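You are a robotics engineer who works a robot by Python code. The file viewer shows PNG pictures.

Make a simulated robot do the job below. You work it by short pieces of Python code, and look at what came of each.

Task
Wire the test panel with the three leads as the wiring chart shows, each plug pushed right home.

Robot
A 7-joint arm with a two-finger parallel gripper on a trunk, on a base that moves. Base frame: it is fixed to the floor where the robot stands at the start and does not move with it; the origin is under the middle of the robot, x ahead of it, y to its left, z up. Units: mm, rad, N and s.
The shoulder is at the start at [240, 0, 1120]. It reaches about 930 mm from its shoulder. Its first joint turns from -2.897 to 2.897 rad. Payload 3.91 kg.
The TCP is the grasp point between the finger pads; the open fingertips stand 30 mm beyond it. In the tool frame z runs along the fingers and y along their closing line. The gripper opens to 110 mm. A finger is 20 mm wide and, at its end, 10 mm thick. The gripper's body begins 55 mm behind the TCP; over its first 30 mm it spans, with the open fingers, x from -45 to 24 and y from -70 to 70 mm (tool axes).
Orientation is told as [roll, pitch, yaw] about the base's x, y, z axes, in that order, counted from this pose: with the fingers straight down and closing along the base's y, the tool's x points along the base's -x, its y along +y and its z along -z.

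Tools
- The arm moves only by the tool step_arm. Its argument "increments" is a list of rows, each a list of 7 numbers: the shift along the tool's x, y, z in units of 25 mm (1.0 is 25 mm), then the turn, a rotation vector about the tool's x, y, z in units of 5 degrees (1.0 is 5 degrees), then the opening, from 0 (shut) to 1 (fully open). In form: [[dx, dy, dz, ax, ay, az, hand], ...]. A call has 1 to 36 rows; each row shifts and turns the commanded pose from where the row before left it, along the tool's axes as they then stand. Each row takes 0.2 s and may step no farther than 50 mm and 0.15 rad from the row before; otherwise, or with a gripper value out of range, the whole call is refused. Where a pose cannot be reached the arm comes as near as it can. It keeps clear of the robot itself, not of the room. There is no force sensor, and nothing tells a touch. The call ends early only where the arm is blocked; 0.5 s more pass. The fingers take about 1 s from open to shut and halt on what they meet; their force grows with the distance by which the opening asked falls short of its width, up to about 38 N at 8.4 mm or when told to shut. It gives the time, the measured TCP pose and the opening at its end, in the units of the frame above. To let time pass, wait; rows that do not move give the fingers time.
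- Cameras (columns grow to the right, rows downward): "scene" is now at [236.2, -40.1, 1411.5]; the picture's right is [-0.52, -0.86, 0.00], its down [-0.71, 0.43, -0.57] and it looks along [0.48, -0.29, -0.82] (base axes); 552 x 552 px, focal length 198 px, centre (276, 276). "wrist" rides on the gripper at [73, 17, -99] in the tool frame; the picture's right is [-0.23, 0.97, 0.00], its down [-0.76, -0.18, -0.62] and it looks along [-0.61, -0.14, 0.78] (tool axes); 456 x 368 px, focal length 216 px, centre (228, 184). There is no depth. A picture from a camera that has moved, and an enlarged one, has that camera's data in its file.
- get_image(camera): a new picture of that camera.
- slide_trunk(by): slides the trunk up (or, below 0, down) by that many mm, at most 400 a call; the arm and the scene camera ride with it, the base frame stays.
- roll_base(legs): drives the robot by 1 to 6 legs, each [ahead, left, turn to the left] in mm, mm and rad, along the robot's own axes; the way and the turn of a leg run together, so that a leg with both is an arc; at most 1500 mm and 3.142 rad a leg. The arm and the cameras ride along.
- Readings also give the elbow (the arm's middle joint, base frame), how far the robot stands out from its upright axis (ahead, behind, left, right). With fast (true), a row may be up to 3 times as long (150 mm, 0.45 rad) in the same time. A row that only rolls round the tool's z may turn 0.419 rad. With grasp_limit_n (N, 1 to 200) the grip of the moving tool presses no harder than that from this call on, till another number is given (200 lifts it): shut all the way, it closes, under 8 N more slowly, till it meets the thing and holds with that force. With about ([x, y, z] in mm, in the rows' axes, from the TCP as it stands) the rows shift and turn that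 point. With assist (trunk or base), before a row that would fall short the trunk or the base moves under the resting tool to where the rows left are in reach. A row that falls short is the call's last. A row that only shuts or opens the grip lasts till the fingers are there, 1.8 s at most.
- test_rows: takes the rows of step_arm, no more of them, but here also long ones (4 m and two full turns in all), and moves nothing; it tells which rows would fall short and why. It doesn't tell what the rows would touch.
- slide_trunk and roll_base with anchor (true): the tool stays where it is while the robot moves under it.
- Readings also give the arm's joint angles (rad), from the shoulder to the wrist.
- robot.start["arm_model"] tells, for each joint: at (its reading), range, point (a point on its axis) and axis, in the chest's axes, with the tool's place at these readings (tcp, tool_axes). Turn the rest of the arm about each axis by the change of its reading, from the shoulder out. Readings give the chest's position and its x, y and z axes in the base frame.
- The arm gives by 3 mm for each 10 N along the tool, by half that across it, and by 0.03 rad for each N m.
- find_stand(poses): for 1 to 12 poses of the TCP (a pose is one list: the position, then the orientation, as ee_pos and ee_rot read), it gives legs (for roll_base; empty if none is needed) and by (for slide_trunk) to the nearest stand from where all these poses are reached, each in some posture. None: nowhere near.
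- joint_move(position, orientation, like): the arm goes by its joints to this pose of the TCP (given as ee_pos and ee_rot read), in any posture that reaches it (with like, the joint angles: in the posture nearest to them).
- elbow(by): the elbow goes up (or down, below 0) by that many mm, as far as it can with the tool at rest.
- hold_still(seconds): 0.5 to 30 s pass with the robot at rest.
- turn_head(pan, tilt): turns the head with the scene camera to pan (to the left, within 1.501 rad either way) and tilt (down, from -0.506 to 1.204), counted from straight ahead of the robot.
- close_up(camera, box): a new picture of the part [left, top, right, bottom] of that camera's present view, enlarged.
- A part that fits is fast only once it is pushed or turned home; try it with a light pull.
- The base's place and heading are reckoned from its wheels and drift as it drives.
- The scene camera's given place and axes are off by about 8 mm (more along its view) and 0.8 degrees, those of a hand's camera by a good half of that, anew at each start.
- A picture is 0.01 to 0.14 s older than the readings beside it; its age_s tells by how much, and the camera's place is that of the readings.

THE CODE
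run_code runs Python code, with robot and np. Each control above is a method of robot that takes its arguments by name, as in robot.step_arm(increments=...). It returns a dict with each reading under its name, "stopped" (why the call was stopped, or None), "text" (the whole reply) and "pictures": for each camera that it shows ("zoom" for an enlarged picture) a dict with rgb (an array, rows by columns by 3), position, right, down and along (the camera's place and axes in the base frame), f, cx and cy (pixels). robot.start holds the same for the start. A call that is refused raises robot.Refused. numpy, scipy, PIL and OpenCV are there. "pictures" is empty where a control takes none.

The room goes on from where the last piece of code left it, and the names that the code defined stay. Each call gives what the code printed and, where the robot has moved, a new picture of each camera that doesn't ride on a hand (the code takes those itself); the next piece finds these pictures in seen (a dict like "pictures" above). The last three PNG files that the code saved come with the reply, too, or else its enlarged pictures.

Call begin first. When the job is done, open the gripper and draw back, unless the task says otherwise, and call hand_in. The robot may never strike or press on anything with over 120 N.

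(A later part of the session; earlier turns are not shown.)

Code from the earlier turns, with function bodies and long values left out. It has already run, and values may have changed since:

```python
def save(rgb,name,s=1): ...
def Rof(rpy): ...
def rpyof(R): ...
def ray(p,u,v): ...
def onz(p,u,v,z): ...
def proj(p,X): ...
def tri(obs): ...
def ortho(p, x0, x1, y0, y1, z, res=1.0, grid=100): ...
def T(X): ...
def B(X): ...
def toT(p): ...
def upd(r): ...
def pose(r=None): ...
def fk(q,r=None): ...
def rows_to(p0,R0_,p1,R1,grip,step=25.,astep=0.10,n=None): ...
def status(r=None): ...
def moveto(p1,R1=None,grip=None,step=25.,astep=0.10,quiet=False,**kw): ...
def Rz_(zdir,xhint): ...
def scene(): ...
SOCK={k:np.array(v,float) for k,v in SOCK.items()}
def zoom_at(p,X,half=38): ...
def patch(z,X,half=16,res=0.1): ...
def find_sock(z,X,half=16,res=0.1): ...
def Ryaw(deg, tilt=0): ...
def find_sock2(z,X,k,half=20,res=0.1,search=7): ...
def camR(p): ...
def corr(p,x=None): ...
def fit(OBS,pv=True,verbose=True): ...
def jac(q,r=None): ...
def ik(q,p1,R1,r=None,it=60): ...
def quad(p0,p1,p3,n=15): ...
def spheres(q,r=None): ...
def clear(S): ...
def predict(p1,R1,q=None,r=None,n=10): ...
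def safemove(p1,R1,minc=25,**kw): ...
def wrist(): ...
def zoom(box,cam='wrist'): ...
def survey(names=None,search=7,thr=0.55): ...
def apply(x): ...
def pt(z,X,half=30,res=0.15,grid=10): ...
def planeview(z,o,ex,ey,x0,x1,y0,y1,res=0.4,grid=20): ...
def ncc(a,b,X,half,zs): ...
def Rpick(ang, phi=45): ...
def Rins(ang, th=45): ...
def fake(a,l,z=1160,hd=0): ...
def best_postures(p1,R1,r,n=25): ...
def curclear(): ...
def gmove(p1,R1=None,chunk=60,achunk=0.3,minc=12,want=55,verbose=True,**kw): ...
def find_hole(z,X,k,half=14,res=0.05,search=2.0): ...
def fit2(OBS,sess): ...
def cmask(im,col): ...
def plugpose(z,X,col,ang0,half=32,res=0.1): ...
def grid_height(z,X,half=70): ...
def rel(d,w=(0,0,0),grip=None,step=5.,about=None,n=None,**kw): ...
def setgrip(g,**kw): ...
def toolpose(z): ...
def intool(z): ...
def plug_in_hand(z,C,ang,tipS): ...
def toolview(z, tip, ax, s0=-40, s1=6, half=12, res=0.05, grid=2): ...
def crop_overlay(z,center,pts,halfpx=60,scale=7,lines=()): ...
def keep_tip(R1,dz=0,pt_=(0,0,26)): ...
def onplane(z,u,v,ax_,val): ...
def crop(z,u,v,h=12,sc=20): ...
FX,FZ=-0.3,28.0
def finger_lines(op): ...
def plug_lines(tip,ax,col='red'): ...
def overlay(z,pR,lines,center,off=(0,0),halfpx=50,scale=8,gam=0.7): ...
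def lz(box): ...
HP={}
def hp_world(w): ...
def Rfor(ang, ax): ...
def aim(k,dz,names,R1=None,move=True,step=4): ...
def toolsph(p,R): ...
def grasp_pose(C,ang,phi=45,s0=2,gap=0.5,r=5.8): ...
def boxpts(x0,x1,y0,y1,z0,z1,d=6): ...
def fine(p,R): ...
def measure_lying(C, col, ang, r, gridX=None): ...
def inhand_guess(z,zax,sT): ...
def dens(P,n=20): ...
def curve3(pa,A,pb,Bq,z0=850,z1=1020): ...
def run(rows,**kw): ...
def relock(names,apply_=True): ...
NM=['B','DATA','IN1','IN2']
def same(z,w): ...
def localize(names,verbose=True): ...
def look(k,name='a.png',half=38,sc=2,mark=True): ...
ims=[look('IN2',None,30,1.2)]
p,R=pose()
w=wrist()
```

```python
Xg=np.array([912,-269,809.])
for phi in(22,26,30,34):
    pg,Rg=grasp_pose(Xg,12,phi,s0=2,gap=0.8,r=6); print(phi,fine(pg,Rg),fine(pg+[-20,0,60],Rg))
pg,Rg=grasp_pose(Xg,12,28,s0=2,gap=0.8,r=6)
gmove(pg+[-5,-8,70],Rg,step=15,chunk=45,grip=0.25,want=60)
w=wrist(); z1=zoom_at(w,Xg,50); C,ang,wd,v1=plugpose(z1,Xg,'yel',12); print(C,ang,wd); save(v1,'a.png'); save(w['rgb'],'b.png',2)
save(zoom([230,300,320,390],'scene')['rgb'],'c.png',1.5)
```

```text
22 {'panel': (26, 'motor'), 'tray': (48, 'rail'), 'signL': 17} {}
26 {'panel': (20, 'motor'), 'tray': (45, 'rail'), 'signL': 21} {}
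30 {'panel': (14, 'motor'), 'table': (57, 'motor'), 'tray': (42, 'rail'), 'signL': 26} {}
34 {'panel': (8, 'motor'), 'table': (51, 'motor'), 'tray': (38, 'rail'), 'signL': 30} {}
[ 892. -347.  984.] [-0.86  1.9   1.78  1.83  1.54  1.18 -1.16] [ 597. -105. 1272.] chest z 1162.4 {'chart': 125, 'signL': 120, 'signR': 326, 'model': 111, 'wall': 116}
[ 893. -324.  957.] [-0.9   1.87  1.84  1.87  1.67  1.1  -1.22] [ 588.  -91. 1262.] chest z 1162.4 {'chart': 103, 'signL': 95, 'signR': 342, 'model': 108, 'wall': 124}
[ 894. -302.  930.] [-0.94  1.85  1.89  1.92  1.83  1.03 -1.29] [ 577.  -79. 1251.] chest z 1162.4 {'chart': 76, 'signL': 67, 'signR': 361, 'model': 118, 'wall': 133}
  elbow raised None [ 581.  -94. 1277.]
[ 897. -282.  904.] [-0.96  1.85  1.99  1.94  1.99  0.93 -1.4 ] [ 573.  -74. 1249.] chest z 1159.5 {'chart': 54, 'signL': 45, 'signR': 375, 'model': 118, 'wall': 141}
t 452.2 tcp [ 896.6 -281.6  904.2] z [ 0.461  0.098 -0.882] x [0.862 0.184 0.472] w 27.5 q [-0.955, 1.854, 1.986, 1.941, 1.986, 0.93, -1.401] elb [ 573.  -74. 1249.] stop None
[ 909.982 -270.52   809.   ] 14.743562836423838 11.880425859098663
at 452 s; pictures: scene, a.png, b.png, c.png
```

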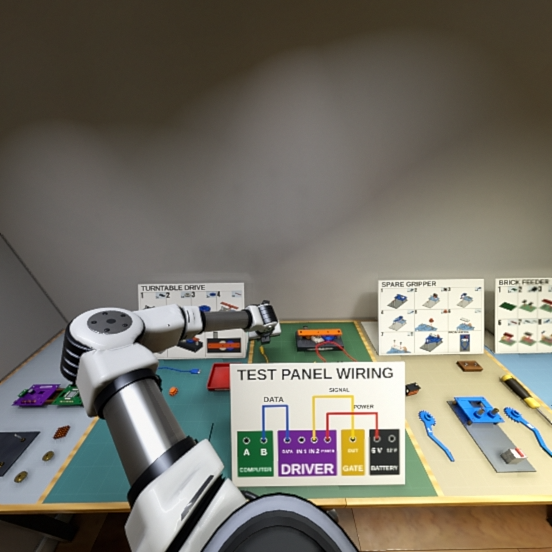

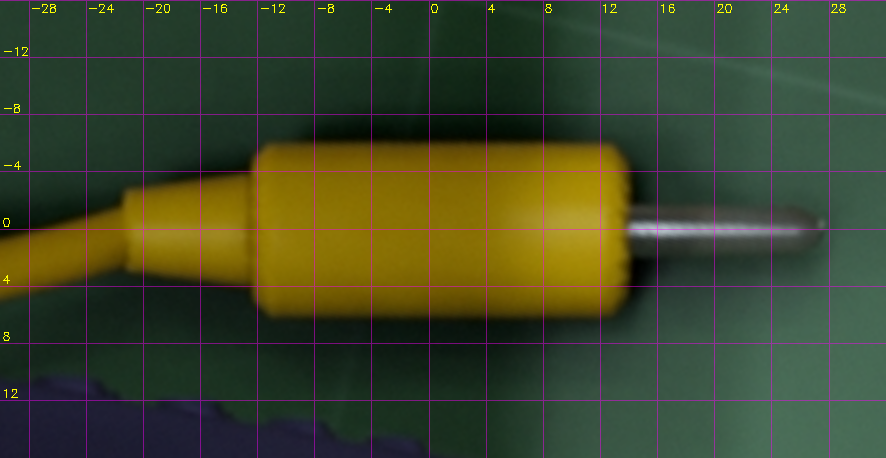

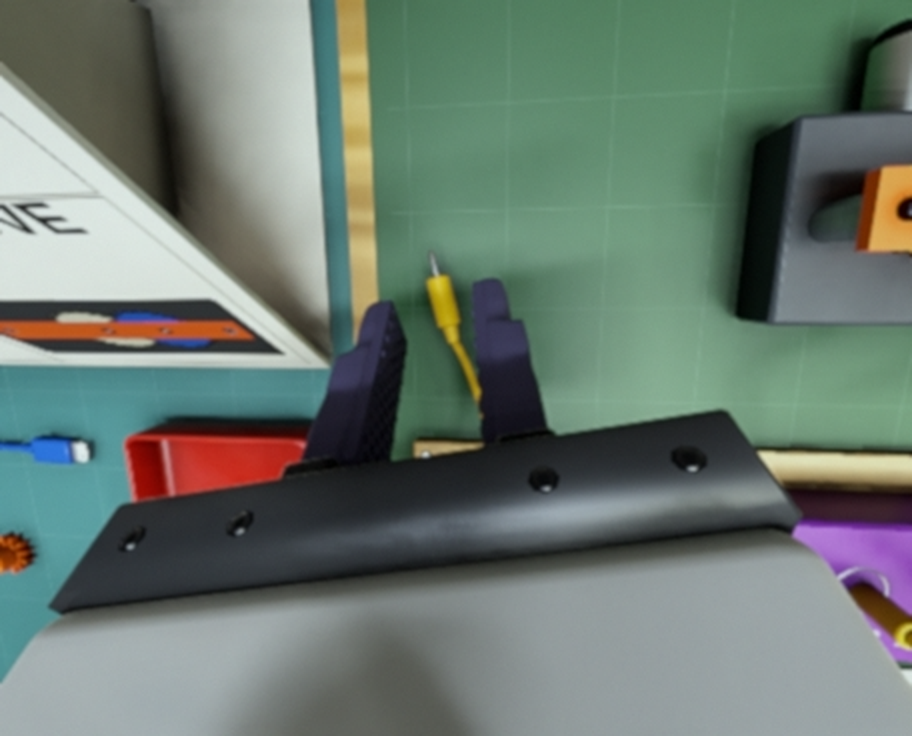

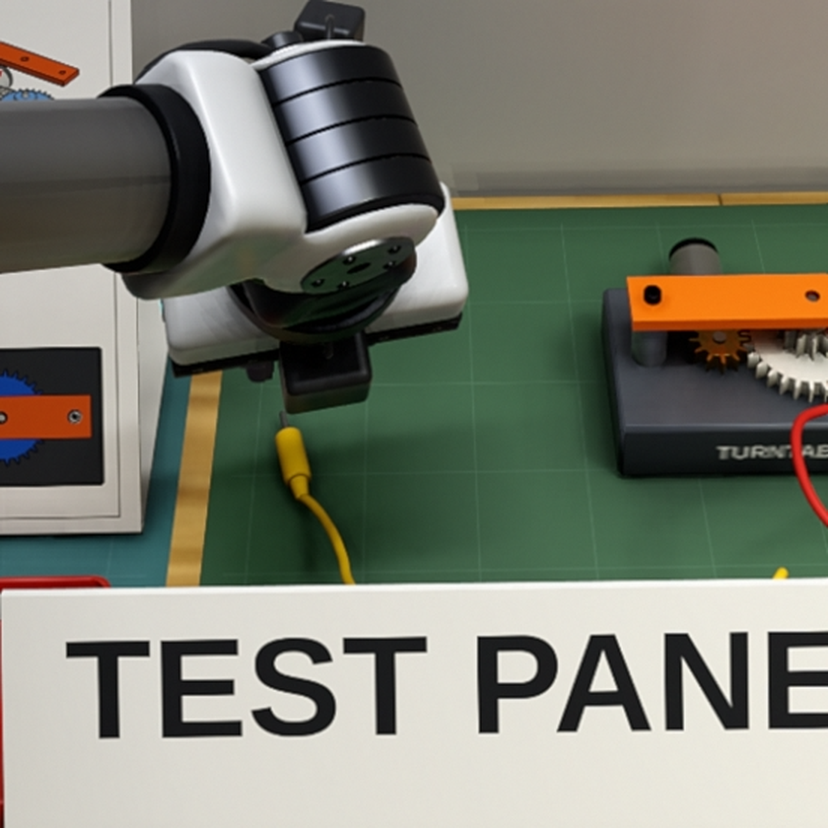

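```python
C=np.array([910,-270.5,807.8]); pg,Rg=grasp_pose(C,14.7,27,s0=1,gap=0.8,r=6)
gmove(pg+[0,0,8],Rg,step=8,chunk=22,want=60)
m=measure_lying(C,'yel',14.7,6,gridX=C+[45,-35,0])
rel(-m['N']*m['side']+[0,0,0.8-m['gap']],step=4); print(curclear())
za=zoom([165,90,285,187]); setgrip(0); upd(robot.hold_still(seconds=0.5)); status()
rel([-3,-3,25],step=8); zb=zoom([165,90,285,187]); save(np.hstack([za['rgb'],zb['rgb']]),'a.png',1.3)
```

```text
elbow raised None [ 586. -111. 1303.]
[ 896. -282.  881.] [-0.87  1.92  2.13  1.92  2.    0.82 -1.51] [ 590.  -93. 1267.] chest z 1160.3 {'chart': 54, 'signL': 43, 'signR': 372, 'model': 104, 'wall': 139}
  elbow raised None [ 604. -137. 1315.]
[ 898. -276.  862.] [-0.79  1.98  2.26  1.9   1.98  0.71 -1.58] [ 601. -116. 1282.] chest z 1158.6 {'chart': 56, 'signL': 37, 'signR': 374, 'model': 97, 'wall': 136}
  elbow raised None [ 617. -175. 1327.]
[ 898. -273.  841.] [-0.66  2.04  2.44  1.87  1.99  0.58 -1.72] [ 625. -150. 1297.] chest z 1158.9 {'chart': 59, 'signL': 34, 'signR': 376, 'model': 91, 'wall': 135}
t 458.1 tcp [ 898.1 -273.3  841.3] z [ 0.438  0.112 -0.892] x [0.862 0.229 0.452] w 27.5 q [-0.665, 2.037, 2.438, 1.868, 1.993, 0.578, -1.723] elb [ 625. -150. 1297.] stop None
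table 801.98 (np.float64(50.199999999999896), np.float64(0.8999999999999999)) C [ 914.76 -269.38  807.98] ang 13.07 wd 11.33 corner gap 8.77 s0 -4.96 side 0.1 yaw err 1.76
{'chart': 52, 'signL': 32, 'signR': 375, 'model': 88, 'wall': 135}
t 460.8 tcp [ 898.7 -274.5  833.7] z [ 0.438  0.112 -0.892] x [0.862 0.229 0.452] w 10.2 q [-0.705, 1.983, 2.384, 1.859, 2.019, 0.628, -1.691] elb [ 620. -138. 1280.] stop None
at 462 s; pictures: scene, a.png
```

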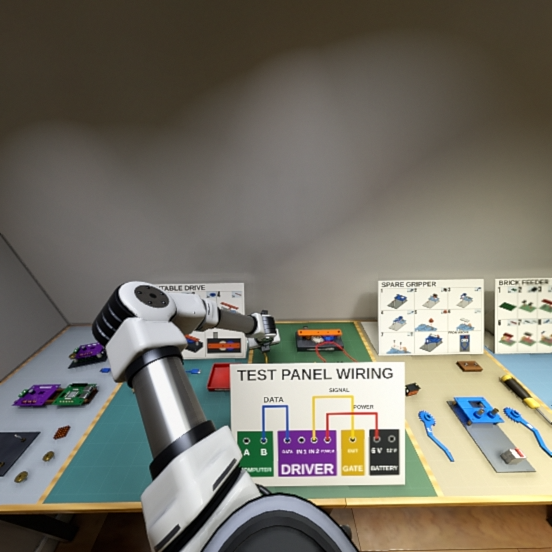

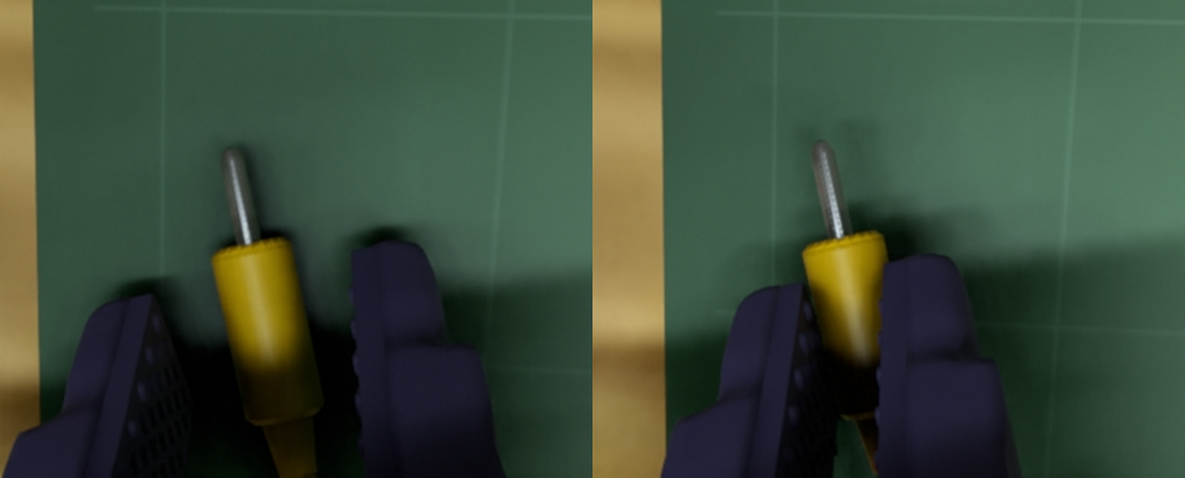

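```python
Cn=np.array([948,-305,807.9]); pn,Rn=grasp_pose(Cn,33,27,s0=1,gap=0.8,r=6)
gmove(pn+[0,0,28],Rn,verbose=False,step=8,chunk=30,want=55); moveto(pn+[0,0,6],Rn,step=6,quiet=True); moveto(pn+[0,0,0.5],Rn,step=4); print(curclear())
setgrip(0.14); setgrip(0.26); upd(robot.hold_still(seconds=1)); zb=zoom([165,90,285,187])
gmove(pn+[0,0,45],Rn,verbose=False,step=10,chunk=45,want=55)
w=wrist(); z1=zoom_at(w,Cn,50); C,ang,wd,v1=plugpose(z1,Cn,'yel',33); print(C,ang,wd)
pg,Rg=grasp_pose(C,ang,48,s0=2.5,gap=0.3,r=6); print(pg,fine(pg,Rg))
save(np.hstack([zb['rgb'],w['rgb']]),'a.png',1.7); save(zoom([230,300,320,390],'scene')['rgb'],'c.png',1.3)
```

```text
t 464.6 tcp [ 939.4 -310.9  860.8] z [ 0.378  0.248 -0.892] x [0.749 0.485 0.452] w 10.2 q [-0.674, 1.81, 2.112, 1.693, 1.913, 1.042, -1.759] elb [ 640. -144. 1226.] stop None
t 466.3 tcp [ 936.2 -310.2  832.5] z [ 0.387  0.246 -0.889] x [0.745 0.485 0.458] w 10.2 q [-0.661, 1.763, 2.145, 1.679, 1.977, 1.023, -1.799] elb [ 646. -143. 1207.] stop None
{'chart': 47, 'signL': 49, 'signR': 323, 'model': 31, 'wall': 95}
t 470.4 tcp [ 939.8 -312.9  878. ] z [ 0.379  0.25  -0.891] x [0.748 0.485 0.454] w 28.0 q [-0.684, 1.833, 2.082, 1.705, 1.888, 1.061, -1.74] elb [ 637. -140. 1237.] stop None
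[ 947.86  -304.377  807.9  ] 24.038329218670807 11.89759552820695
[ 931.323 -311.753  828.59 ] {'panel': (13, 'motor'), 'mbase': (27, 'rail'), 'bar': (36, 'rail'), 'table': (30, 'motor'), 'signL': 47}
at 470 s; pictures: scene, a.png, c.png
```

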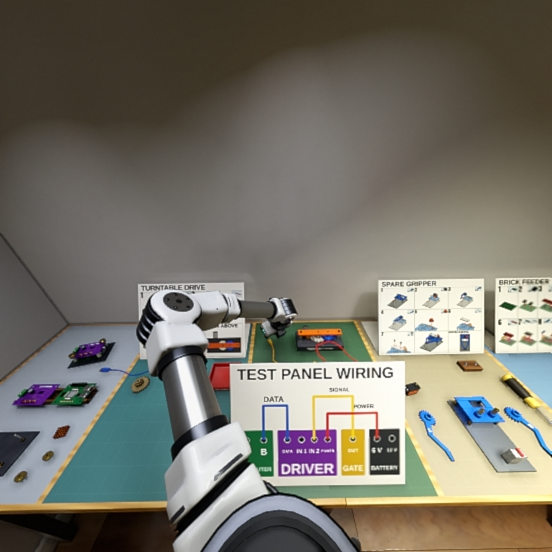

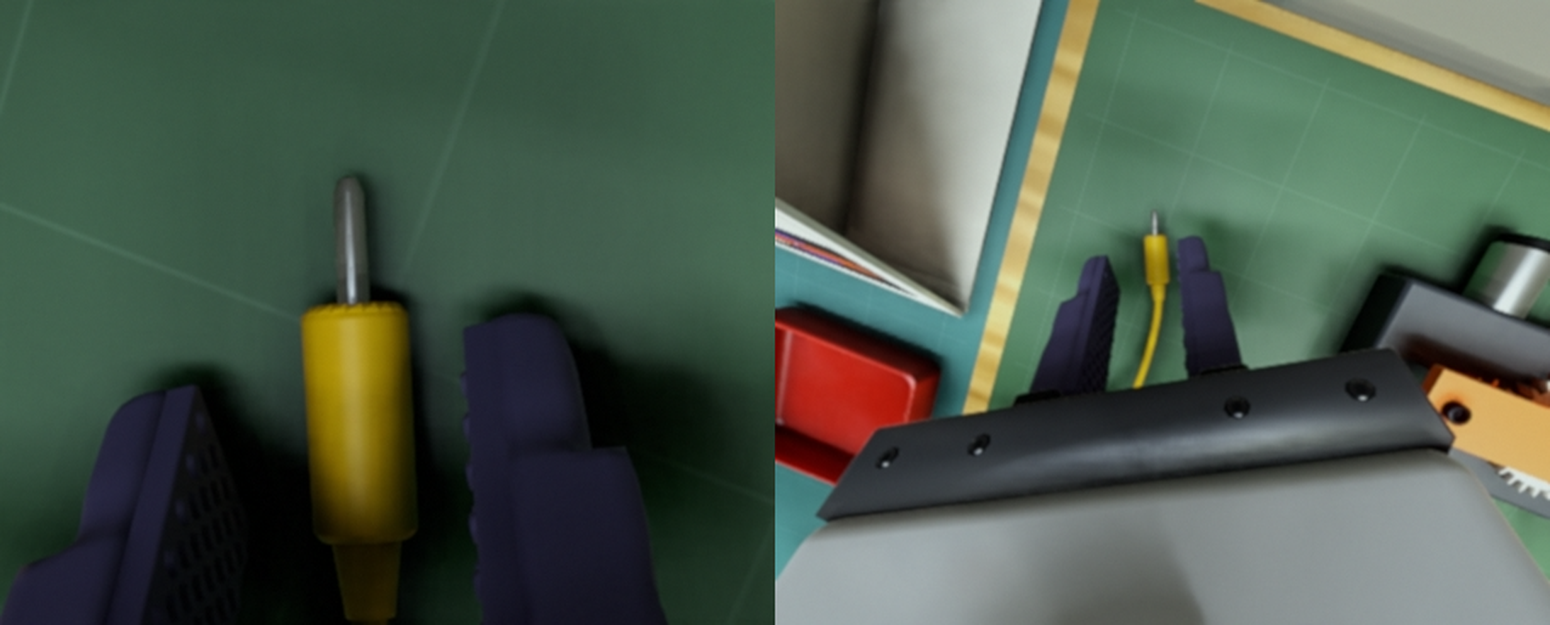

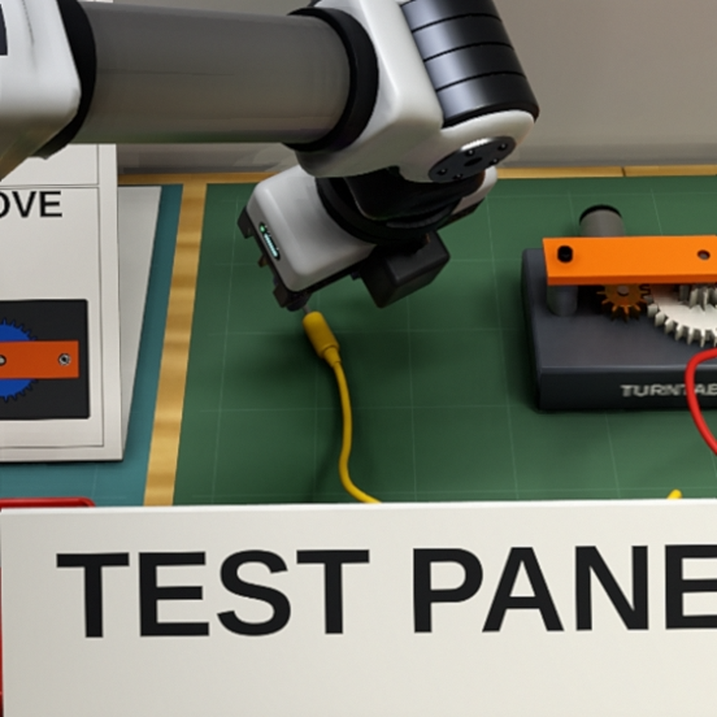

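```python
pg,Rg=grasp_pose(C,26,48,s0=2.5,gap=0.3,r=6)
gmove(pg+[0,0,50],Rg,step=12,chunk=30,achunk=0.2,want=62,verbose=False)
gmove(pg+[0,0,7],Rg,step=8,chunk=22,want=60,verbose=False); print(curclear())
GX=C+[40,0,0]
m=measure_lying(C,'yel',24,6,gridX=GX); save(m['z']['rgb'],'a.png',1.5); save(m['view'],'b.png')
```

```text
t 473.2 tcp [ 931.  -311.8  879.9] z [ 0.672  0.323 -0.667] x [0.6   0.29  0.745] w 28.0 q [-0.583, 1.963, 2.33, 1.918, 2.402, 1.044, -2.225] elb [ 642. -170. 1277.] stop None
t 477.5 tcp [ 931.5 -312.4  834.9] z [ 0.662  0.331 -0.673] x [0.604 0.296 0.74 ] w 28.0 q [-0.475, 1.925, 2.47, 1.848, 2.433, 0.993, -2.34] elb [ 663. -201. 1257.] stop None
{'chart': 51, 'signL': 58, 'signR': 318, 'model': 32, 'wall': 116}
table 802.28 (np.float64(50.29999999999989), np.float64(0.7500000000000001)) C [ 949.61 -304.19  808.28] ang 22.49 wd 11.28 corner gap 6.98 s0 1.68 side -0.32 yaw err 3.86
at 477 s; pictures: scene, a.png, b.png
```

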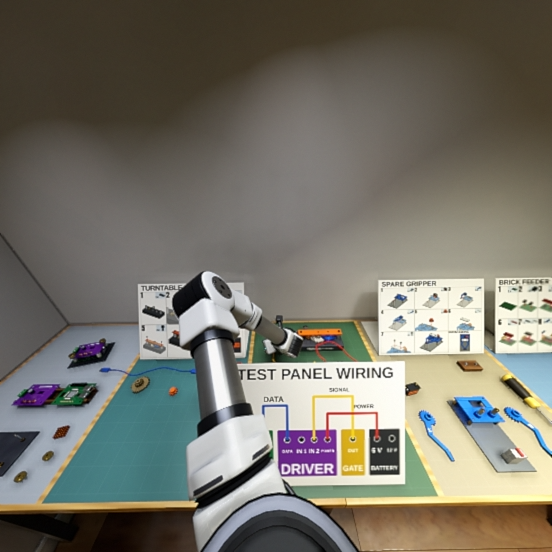

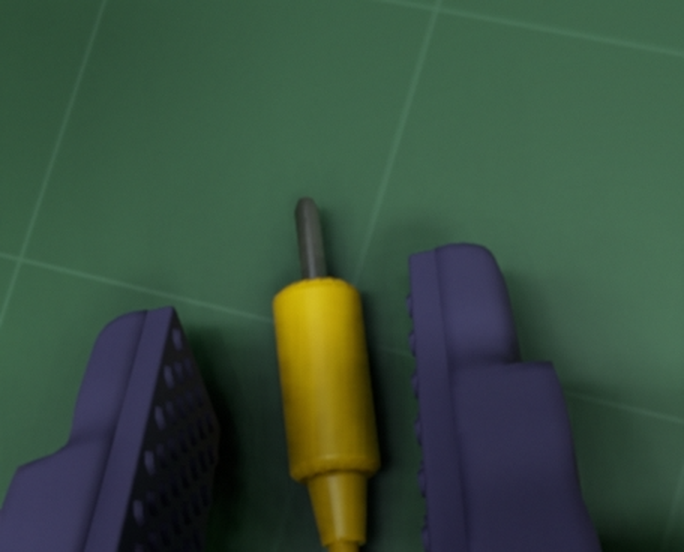

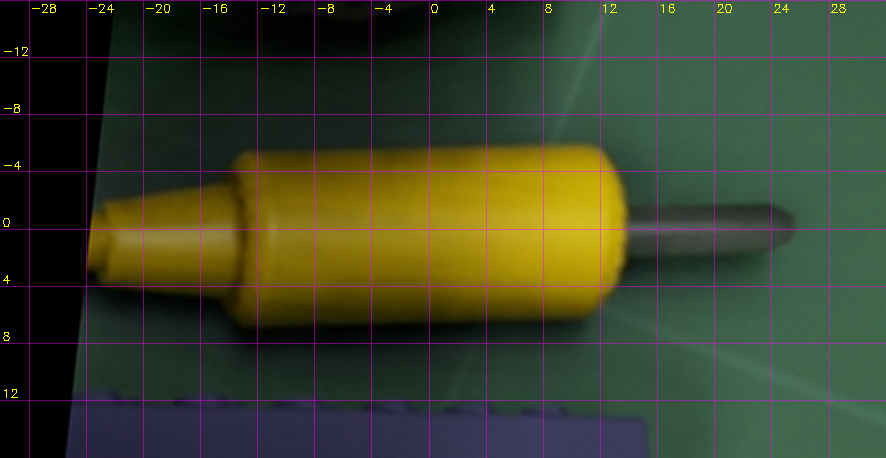

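```python
rel([0,0,-6.8],step=3)
zz=zoom([120,0,340,178]); zt,b=grid_height(zz,GX,60); z4=same(zoom([165,90,285,187]),zz); p,R=toolpose(z4); g=(p+R@[FX-10,0,FZ])[2]-zt; print(zt,b,'gap',g)
if g>0.6: rel([0,0,-g])
setgrip(0); upd(robot.hold_still(seconds=0.5)); status(); print(curclear())
zz=zoom([120,0,340,178]); zt,b=grid_height(zz,GX,60); z5=same(zoom([165,90,285,187]),zz); p,R=toolpose(z5); print(zt,b,'gap',(p+R@[FX-10,0,FZ])[2]-zt)
tip,ax=inhand_guess(z5,zt+6,24); print(tip,ax)
rel([0,0,25],step=6); status(); z6=zoom([165,90,285,187])
save(np.vstack([toolview(z,tip,ax,s0=-44) for z in(z4,z5,z6)]),'a.png')
```

```text
802.552721904007 (np.float64(6168.063486943516), np.float64(50.399999999999885), np.float64(0.8999999999999999)) gap 0.3121674977180646
t 479.7 tcp [ 933.3 -313.2  828.3] z [ 0.662  0.331 -0.673] x [0.604 0.296 0.74 ] w 10.6 q [-0.532, 1.85, 2.398, 1.836, 2.471, 1.045, -2.278] elb [ 662. -181. 1237.] stop None
{'chart': 42, 'signL': 58, 'signR': 316, 'model': 28, 'wall': 118}
802.0818258168533 (np.float64(6127.225089270491), np.float64(50.24999999999989), np.float64(0.8999999999999999)) gap 0.035978221733444116
[14.788 -0.081 46.718] [ 0.673 -0.004  0.74 ]
t 481.1 tcp [ 932.6 -312.8  853.3] z [ 0.662  0.331 -0.673] x [0.604 0.296 0.74 ] w 10.6 q [-0.621, 1.829, 2.276, 1.869, 2.464, 1.108, -2.164] elb [ 647. -158. 1231.] stop None
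at 481 s; pictures: scene, a.png
```

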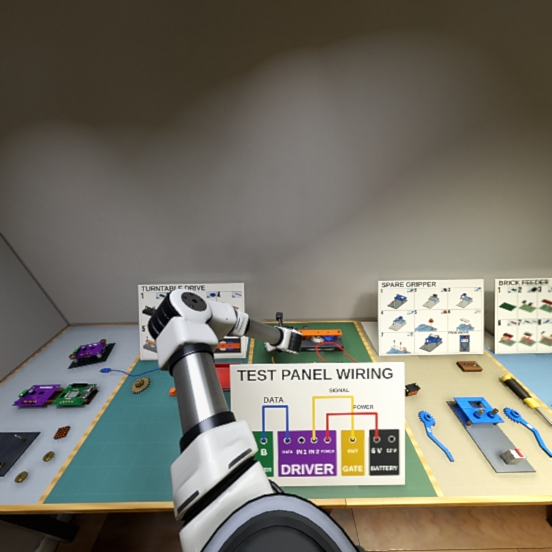

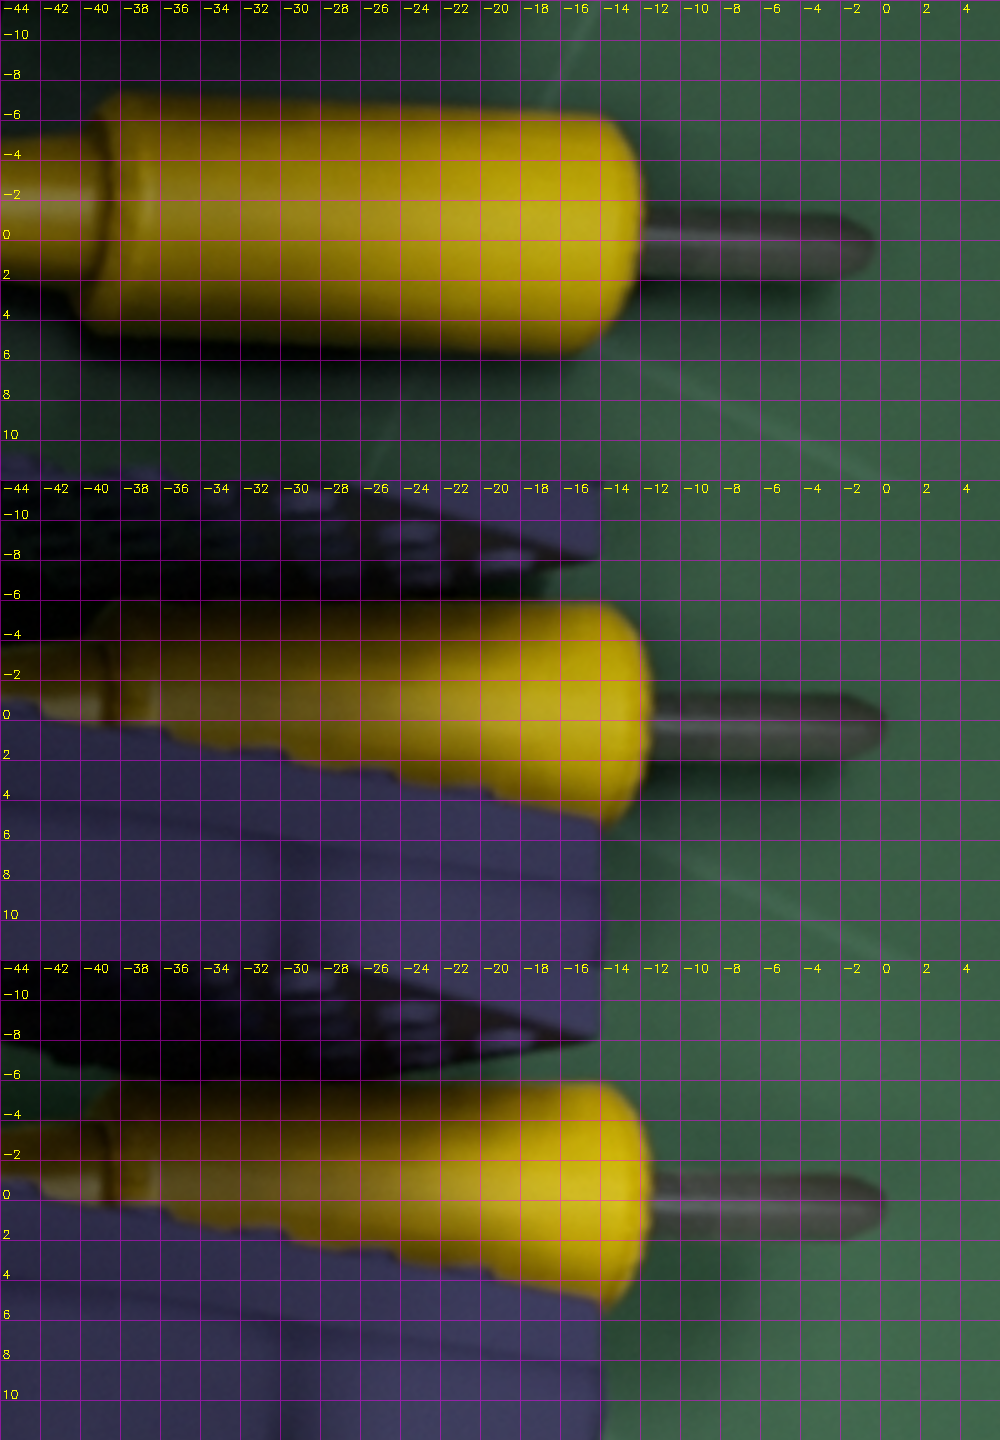

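```python
a2=ax+[0,0.010,0]; HP.update(tip=tip+[0,0.35,0]+0.1*ax,ax=a2/np.linalg.norm(a2))
gmove([925,-330,935],Rpick(22,40),step=10,chunk=40,verbose=False)
gmove([880,-420,1030],Rpick(5,10),step=12,chunk=50,verbose=False)
ims=[zoom([220,260,360,400],'scene')['rgb']]
gmove([830,-530,1030],Rins(-15,18),step=12,chunk=50,verbose=False,want=65)
ims.append(zoom([220,260,360,400],'scene')['rgb'])
RI=Rfor(-35,HP['ax']); pf=SOCK['OUT']+[0,0,-15]-RI@HP['tip']; print(fine(pf,RI))
gmove(SOCK['OUT']+[0,0,60]-RI@HP['tip'],RI,step=10,chunk=35,want=65,verbose=False); print(curclear())
ims.append(zoom([260,260,400,400],'scene')['rgb']); save(np.hstack(ims),'a.png')
w=wrist(); save(w['rgb'][::-1,::-1].copy(),'b.png',2); z7=zoom([165,90,285,187]); save(np.vstack([toolview(z,tip,ax,s0=-44) for z in(z6,z7)]),'c.png')
```

```text
t 485.0 tcp [ 927.6 -328.4  935.1] z [ 0.595  0.242 -0.767] x [0.712 0.286 0.642] w 10.6 q [-0.768, 1.908, 2.012, 1.937, 2.18, 1.096, -1.822] elb [ 615. -123. 1265.] stop None
t 489.4 tcp [ 879.6 -420.6 1030.6] z [ 0.18   0.018 -0.983] x [0.98  0.082 0.181] w 10.6 q [-0.726, 1.885, 1.648, 1.773, 1.442, 1.358, -1.126] elb [ 626. -138. 1269.] stop None
t 493.2 tcp [ 829.1 -529.  1029.8] z [-0.302  0.075 -0.95 ] x [ 0.917 -0.251 -0.311] w 10.6 q [-0.361, 1.794, 1.66, 1.442, 1.107, 1.73, -0.808] elb [ 684. -247. 1237.] stop None
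{'panel': (51, 'rail'), 'bar': (51, 'body'), 'signR': 31}
t 498.5 tcp [ 805.6 -575.8  953.5] z [-0.551  0.391 -0.738] x [ 0.606 -0.421 -0.675] w 10.6 q [0.091, 1.826, 2.227, 1.058, 0.763, 1.874, -0.316] elb [ 696. -399. 1229.] stop None
{'chart': 80, 'signL': 302, 'signR': 59, 'model': 111, 'wall': 104}
at 498 s; pictures: scene, a.png, b.png, c.png
```

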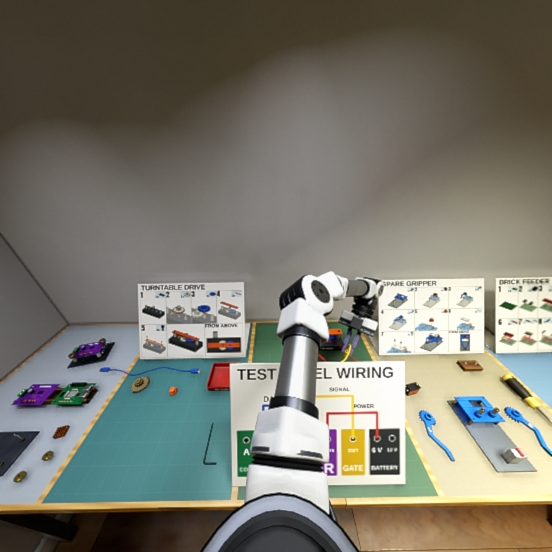

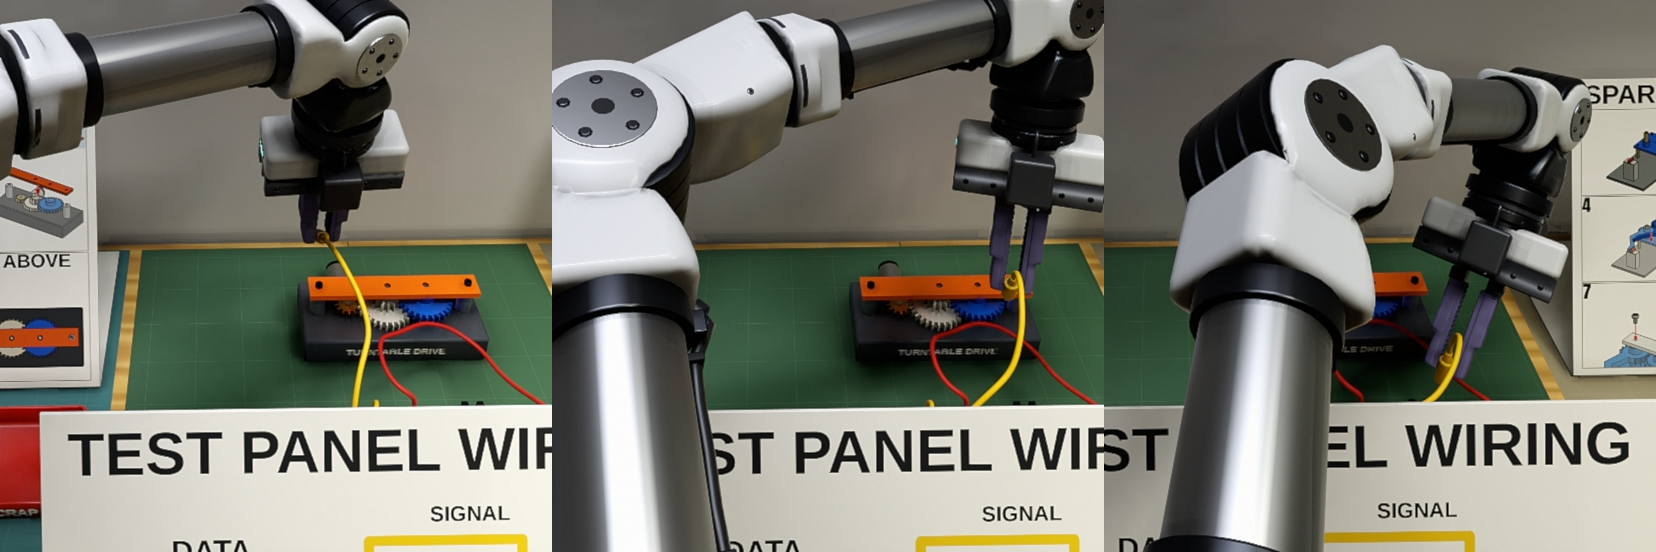

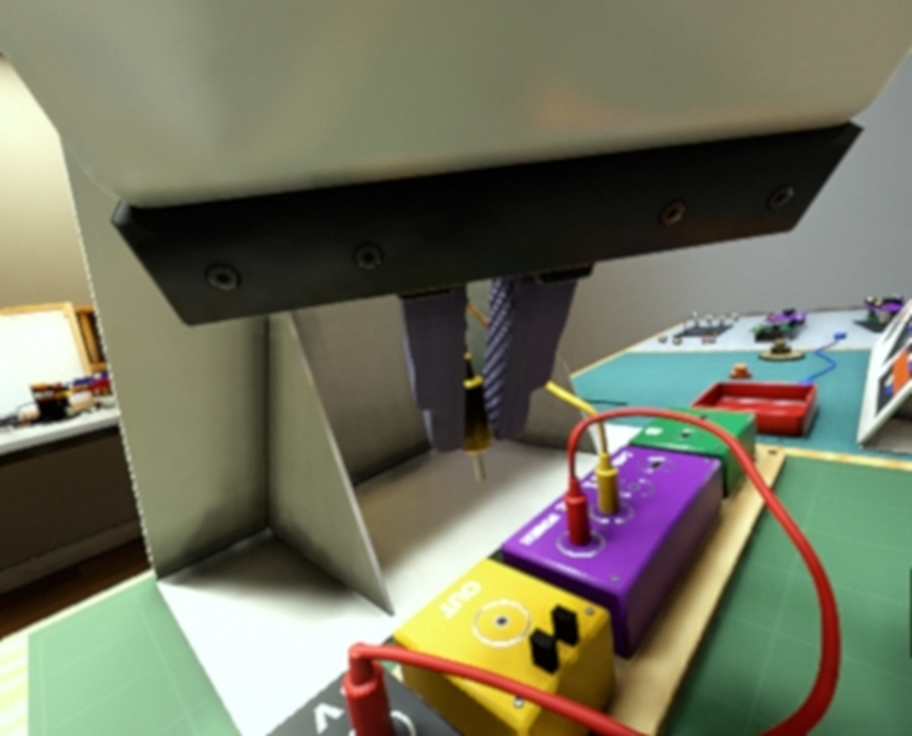

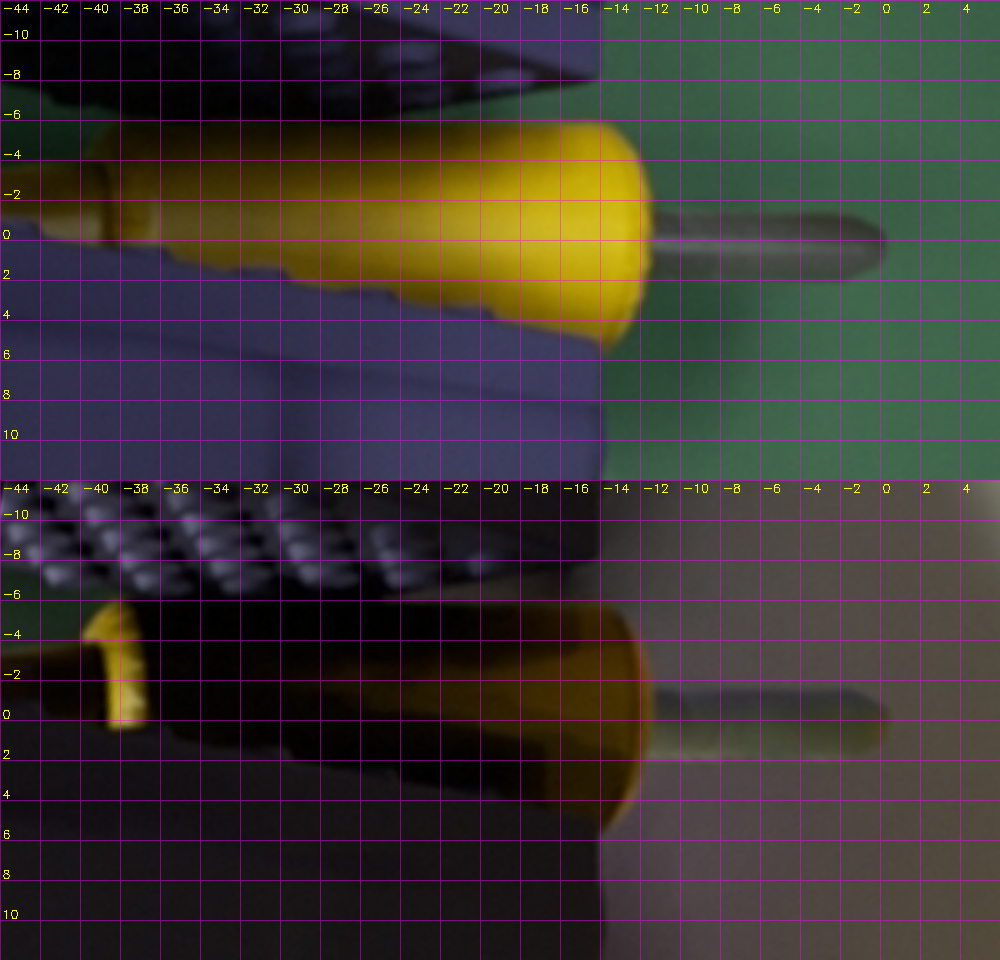

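```python
HP['tip']=HP['tip']+[0,-0.1,0]
NM=['B','DATA','IN1','OUT','12V']
aim('OUT',5,NM,move=False)
gmove(SOCK['OUT']+[0,0,16]-RI@HP['tip'],RI,step=8,chunk=25,want=58,verbose=False); print(curclear())
aim('OUT',6,NM,RI); aim('OUT',6,NM,move=False); look('OUT','a.png',38,1.7); print(curclear())
w=wrist(); save(w['rgb'][::-1,::-1].copy(),'b.png',2)
```

```text
loc [('B', 0.69), ('DATA', 0.69), ('IN1', 0.77), ('OUT', 0.88)] [-1.34  0.72  0.47  1.92  1.31  1.33] res [ 0.04 -0.02 -0.05  0.01  0.    0.02  0.01 -0.  ]
tip-socket [ 1.11 -0.79 61.09] axis [ 0.    -0.001 -1.   ] turn [0. 0. 0.]
t 501.3 tcp [ 805.5 -572.8  909.4] z [-0.547  0.39  -0.74 ] x [ 0.609 -0.422 -0.672] w 10.6 q [0.155, 1.808, 2.391, 1.035, 0.677, 1.773, -0.253] elb [ 695. -417. 1220.] stop None
{'chart': 70, 'signL': 307, 'signR': 47, 'model': 77, 'wall': 106}
loc [('B', 0.65), ('DATA', 0.66), ('IN1', 0.72), ('OUT', 0.87)] [-1.38  0.97  0.08 -0.3   0.2  -0.34] res [ 0.01 -0.01 -0.03  0.01  0.02  0.   -0.   -0.  ]
tip-socket [-0.5  -0.06 16.87] axis [-0. -0. -1.] turn [ 0.    -0.     0.001]
loc [('B', 0.61), ('DATA', 0.65), ('IN1', 0.68), ('12V', 0.81)] [-0.59 -0.67 -0.25 -0.04 -0.75 -0.27] res [-0.02  0.03  0.08 -0.06 -0.06  0.02  0.    0.  ]
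tip-socket [-0.9  -0.04  5.76] axis [ 0.001  0.    -1.   ] turn [0. 0. 0.]
{'chart': 58, 'signL': 299, 'signR': 44, 'model': 70, 'wall': 105}
at 502 s; pictures: scene, a.png, b.png
```

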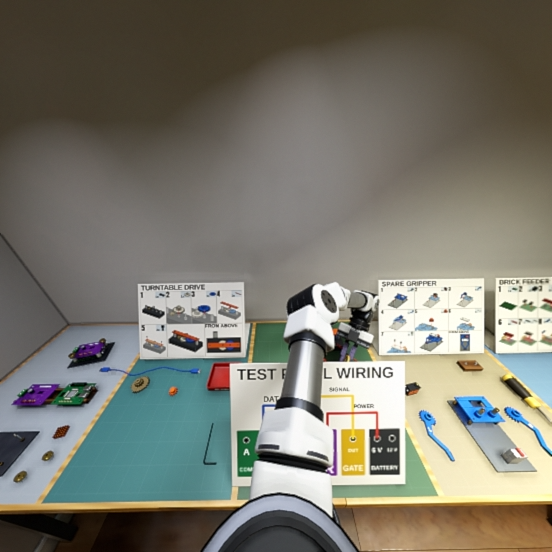

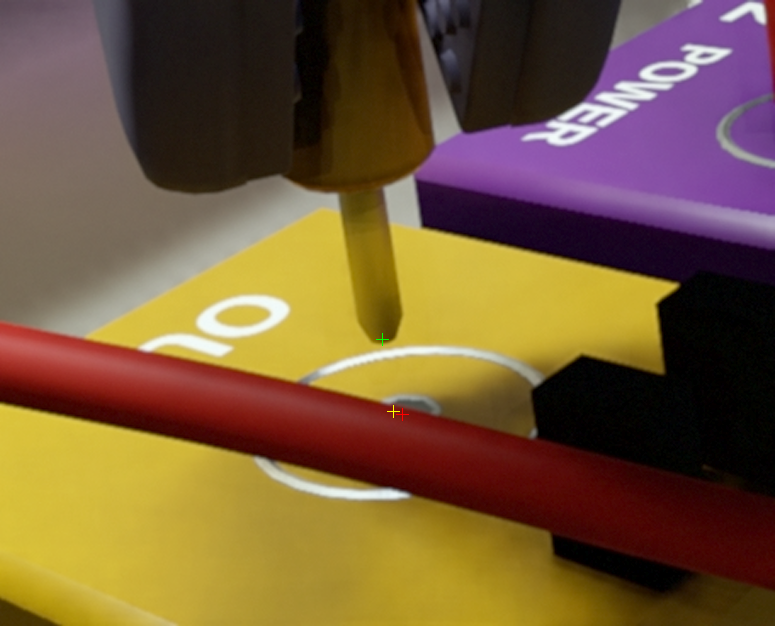

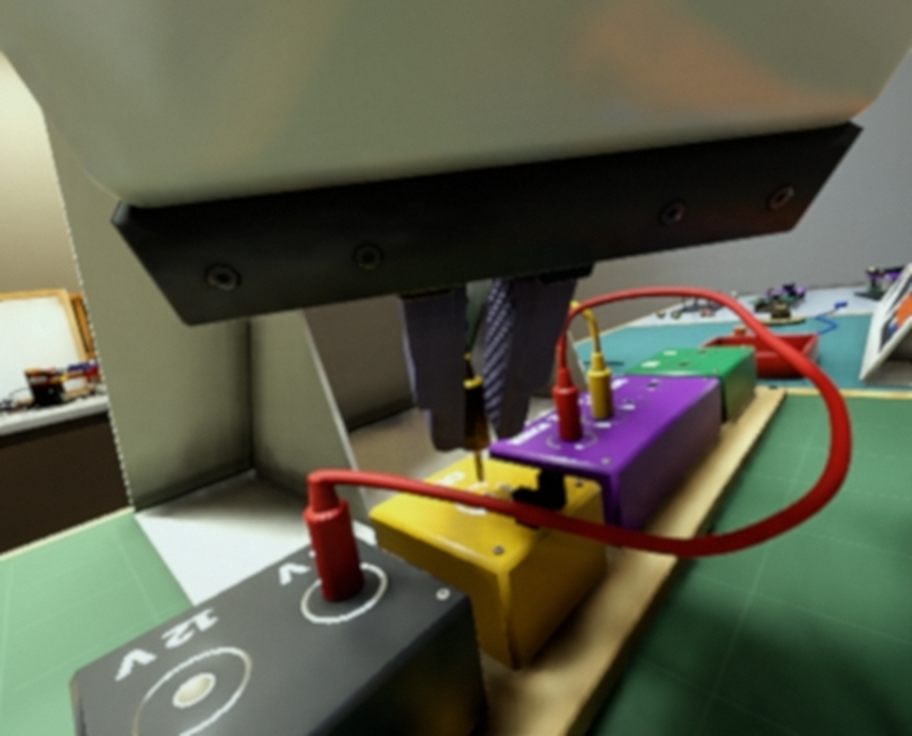

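```python
rel([0.6,0.05,-4.3],step=2.5); aim('OUT',2,NM,move=False); ims=[look('OUT',None,30,1.3)]
save(np.hstack(ims),'a.png')
```

```text
loc [('B', 0.6), ('DATA', 0.65), ('IN1', 0.67), ('12V', 0.74)] [-1.6   0.5  -0.46  5.01  5.18  2.17] res [ 0.04 -0.04 -0.04  0.04 -0.01  0.    0.   -0.  ]
tip-socket [ 1.   -0.05  2.98] axis [ 0.002 -0.004 -1.   ] turn [0. 0. 0.]
at 503 s; pictures: scene, a.png
```

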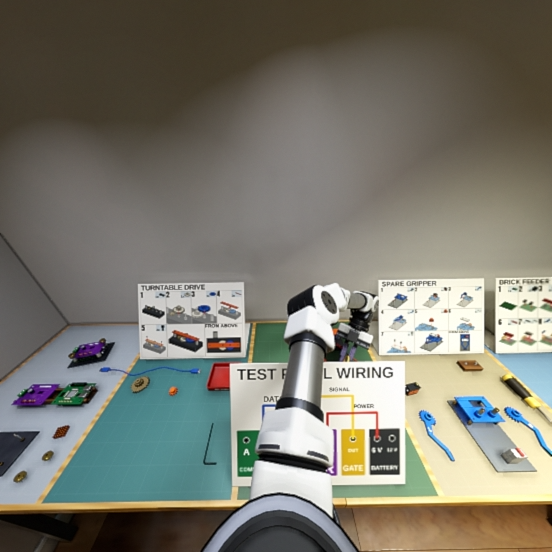

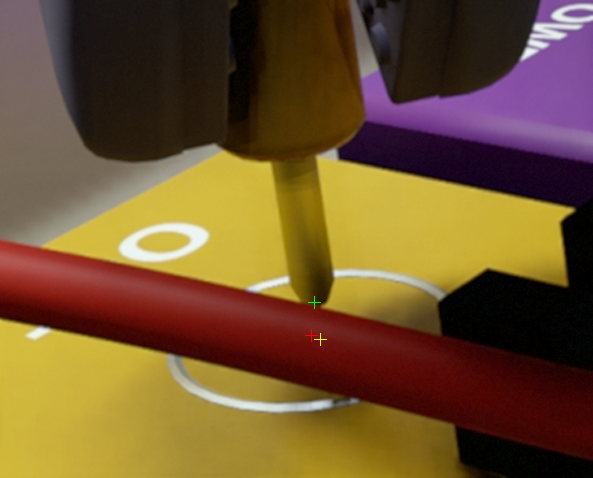

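```python
rel([-0.4,0,-2],step=2.5); aim('OUT',2,NM,move=False); ims=[look('OUT',None,30,1.3)]
save(np.hstack(ims),'a.png')
```

```text
loc [('B', 0.6), ('DATA', 0.64), ('IN1', 0.67), ('12V', 0.75)] [-0.75 -0.38 -0.11 -0.61 -1.5  -0.52] res [-0.03  0.03  0.1  -0.06 -0.05  0.02  0.    0.  ]
tip-socket [0.47 0.19 0.27] axis [ 0.002  0.    -1.   ] turn [0. 0. 0.]
at 504 s; pictures: scene, a.png
```

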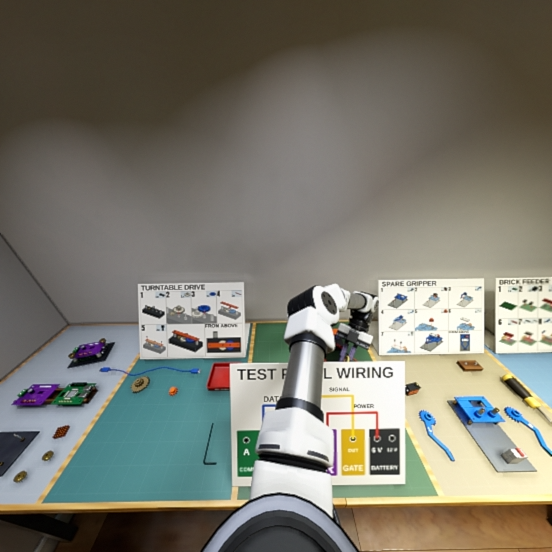

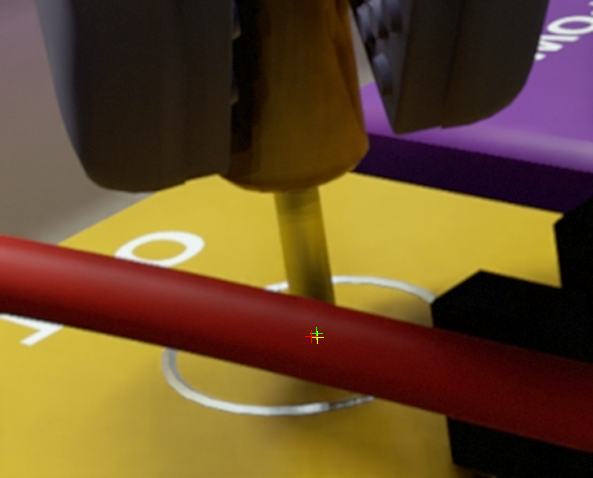

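```python
rel([-0.15,-0.05,-3],step=1.5); aim('OUT',2,NM,move=False); ims=[look('OUT',None,30,1.1)]
rel([0,0,-3],step=1.5); aim('OUT',2,NM,move=False); ims.append(look('OUT',None,30,1.1))
save(np.hstack(ims),'a.png'); print(curclear())
```

```text
loc [('B', 0.59), ('DATA', 0.64), ('IN1', 0.66), ('12V', 0.76)] [-0.37 -0.31 -0.39 -0.22 -0.49 -0.33] res [ 0.    0.02  0.01 -0.03 -0.02 -0.    0.    0.  ]
tip-socket [ 0.23 -0.23 -2.14] axis [ 0.003 -0.002 -1.   ] turn [0. 0. 0.]
loc [('B', 0.59), ('DATA', 0.62), ('IN1', 0.65), ('12V', 0.76)] [-0.33 -0.92 -0.84  1.19 -0.76  0.87] res [-0.03 -0.    0.09 -0.02 -0.05  0.02  0.   -0.  ]
tip-socket [ 0.15 -0.25 -3.95] axis [ 0.001 -0.001 -1.   ] turn [0. 0. 0.]
{'chart': 51, 'signL': 297, 'signR': 42, 'model': 62, 'wall': 105}
at 505 s; pictures: scene, a.png
```

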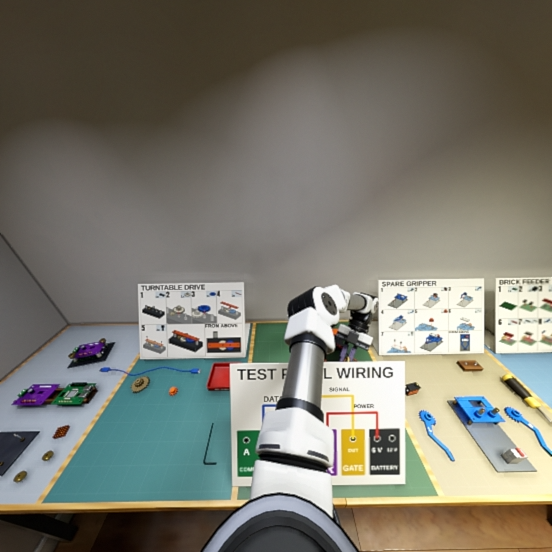

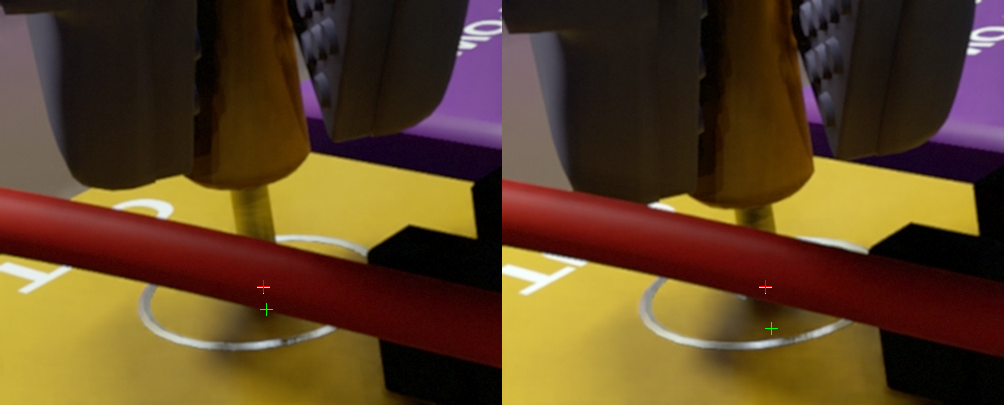

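```python
ims=[]
for d in(-10,-4,-2.5):
    rel([0,0,d],step=2.5); aim('OUT',2,NM,move=False); ims.append(look('OUT',None,30,1.1))
save(np.hstack(ims),'a.png'); print(curclear())
```

```text
loc [('B', 0.55), ('DATA', 0.61), ('IN1', 0.65), ('12V', 0.89)] [-1.81  0.67 -0.9   0.63  1.61 -0.  ] res [ 0.   -0.11 -0.05  0.08  0.05  0.04 -0.01 -0.02]
tip-socket [  0.5   -0.28 -11.75] axis [-0.002 -0.001 -1.   ] turn [0. 0. 0.]
loc [('B', 0.56), ('DATA', 0.61), ('IN1', 0.65), ('12V', 0.91)] [-0.6   0.76 -0.08  1.39  0.55  1.4 ] res [-0.02  0.01  0.19 -0.09 -0.1   0.07  0.    0.  ]
tip-socket [ -0.14  -0.15 -12.92] axis [-0.003  0.003 -1.   ] turn [0. 0. 0.]
loc [('DATA', 0.63), ('IN1', 0.63), ('12V', 0.84)] [-1.52  0.3  -0.47  2.93  2.9   1.53] res [ 0.08 -0.05 -0.09  0.05  0.    0.  ]
tip-socket [  0.49  -0.25 -13.52] axis [-0.004  0.001 -1.   ] turn [0. 0. 0.]
{'chart': 31, 'signL': 286, 'signR': 40, 'model': 54, 'wall': 104}
at 507 s; pictures: scene, a.png
```

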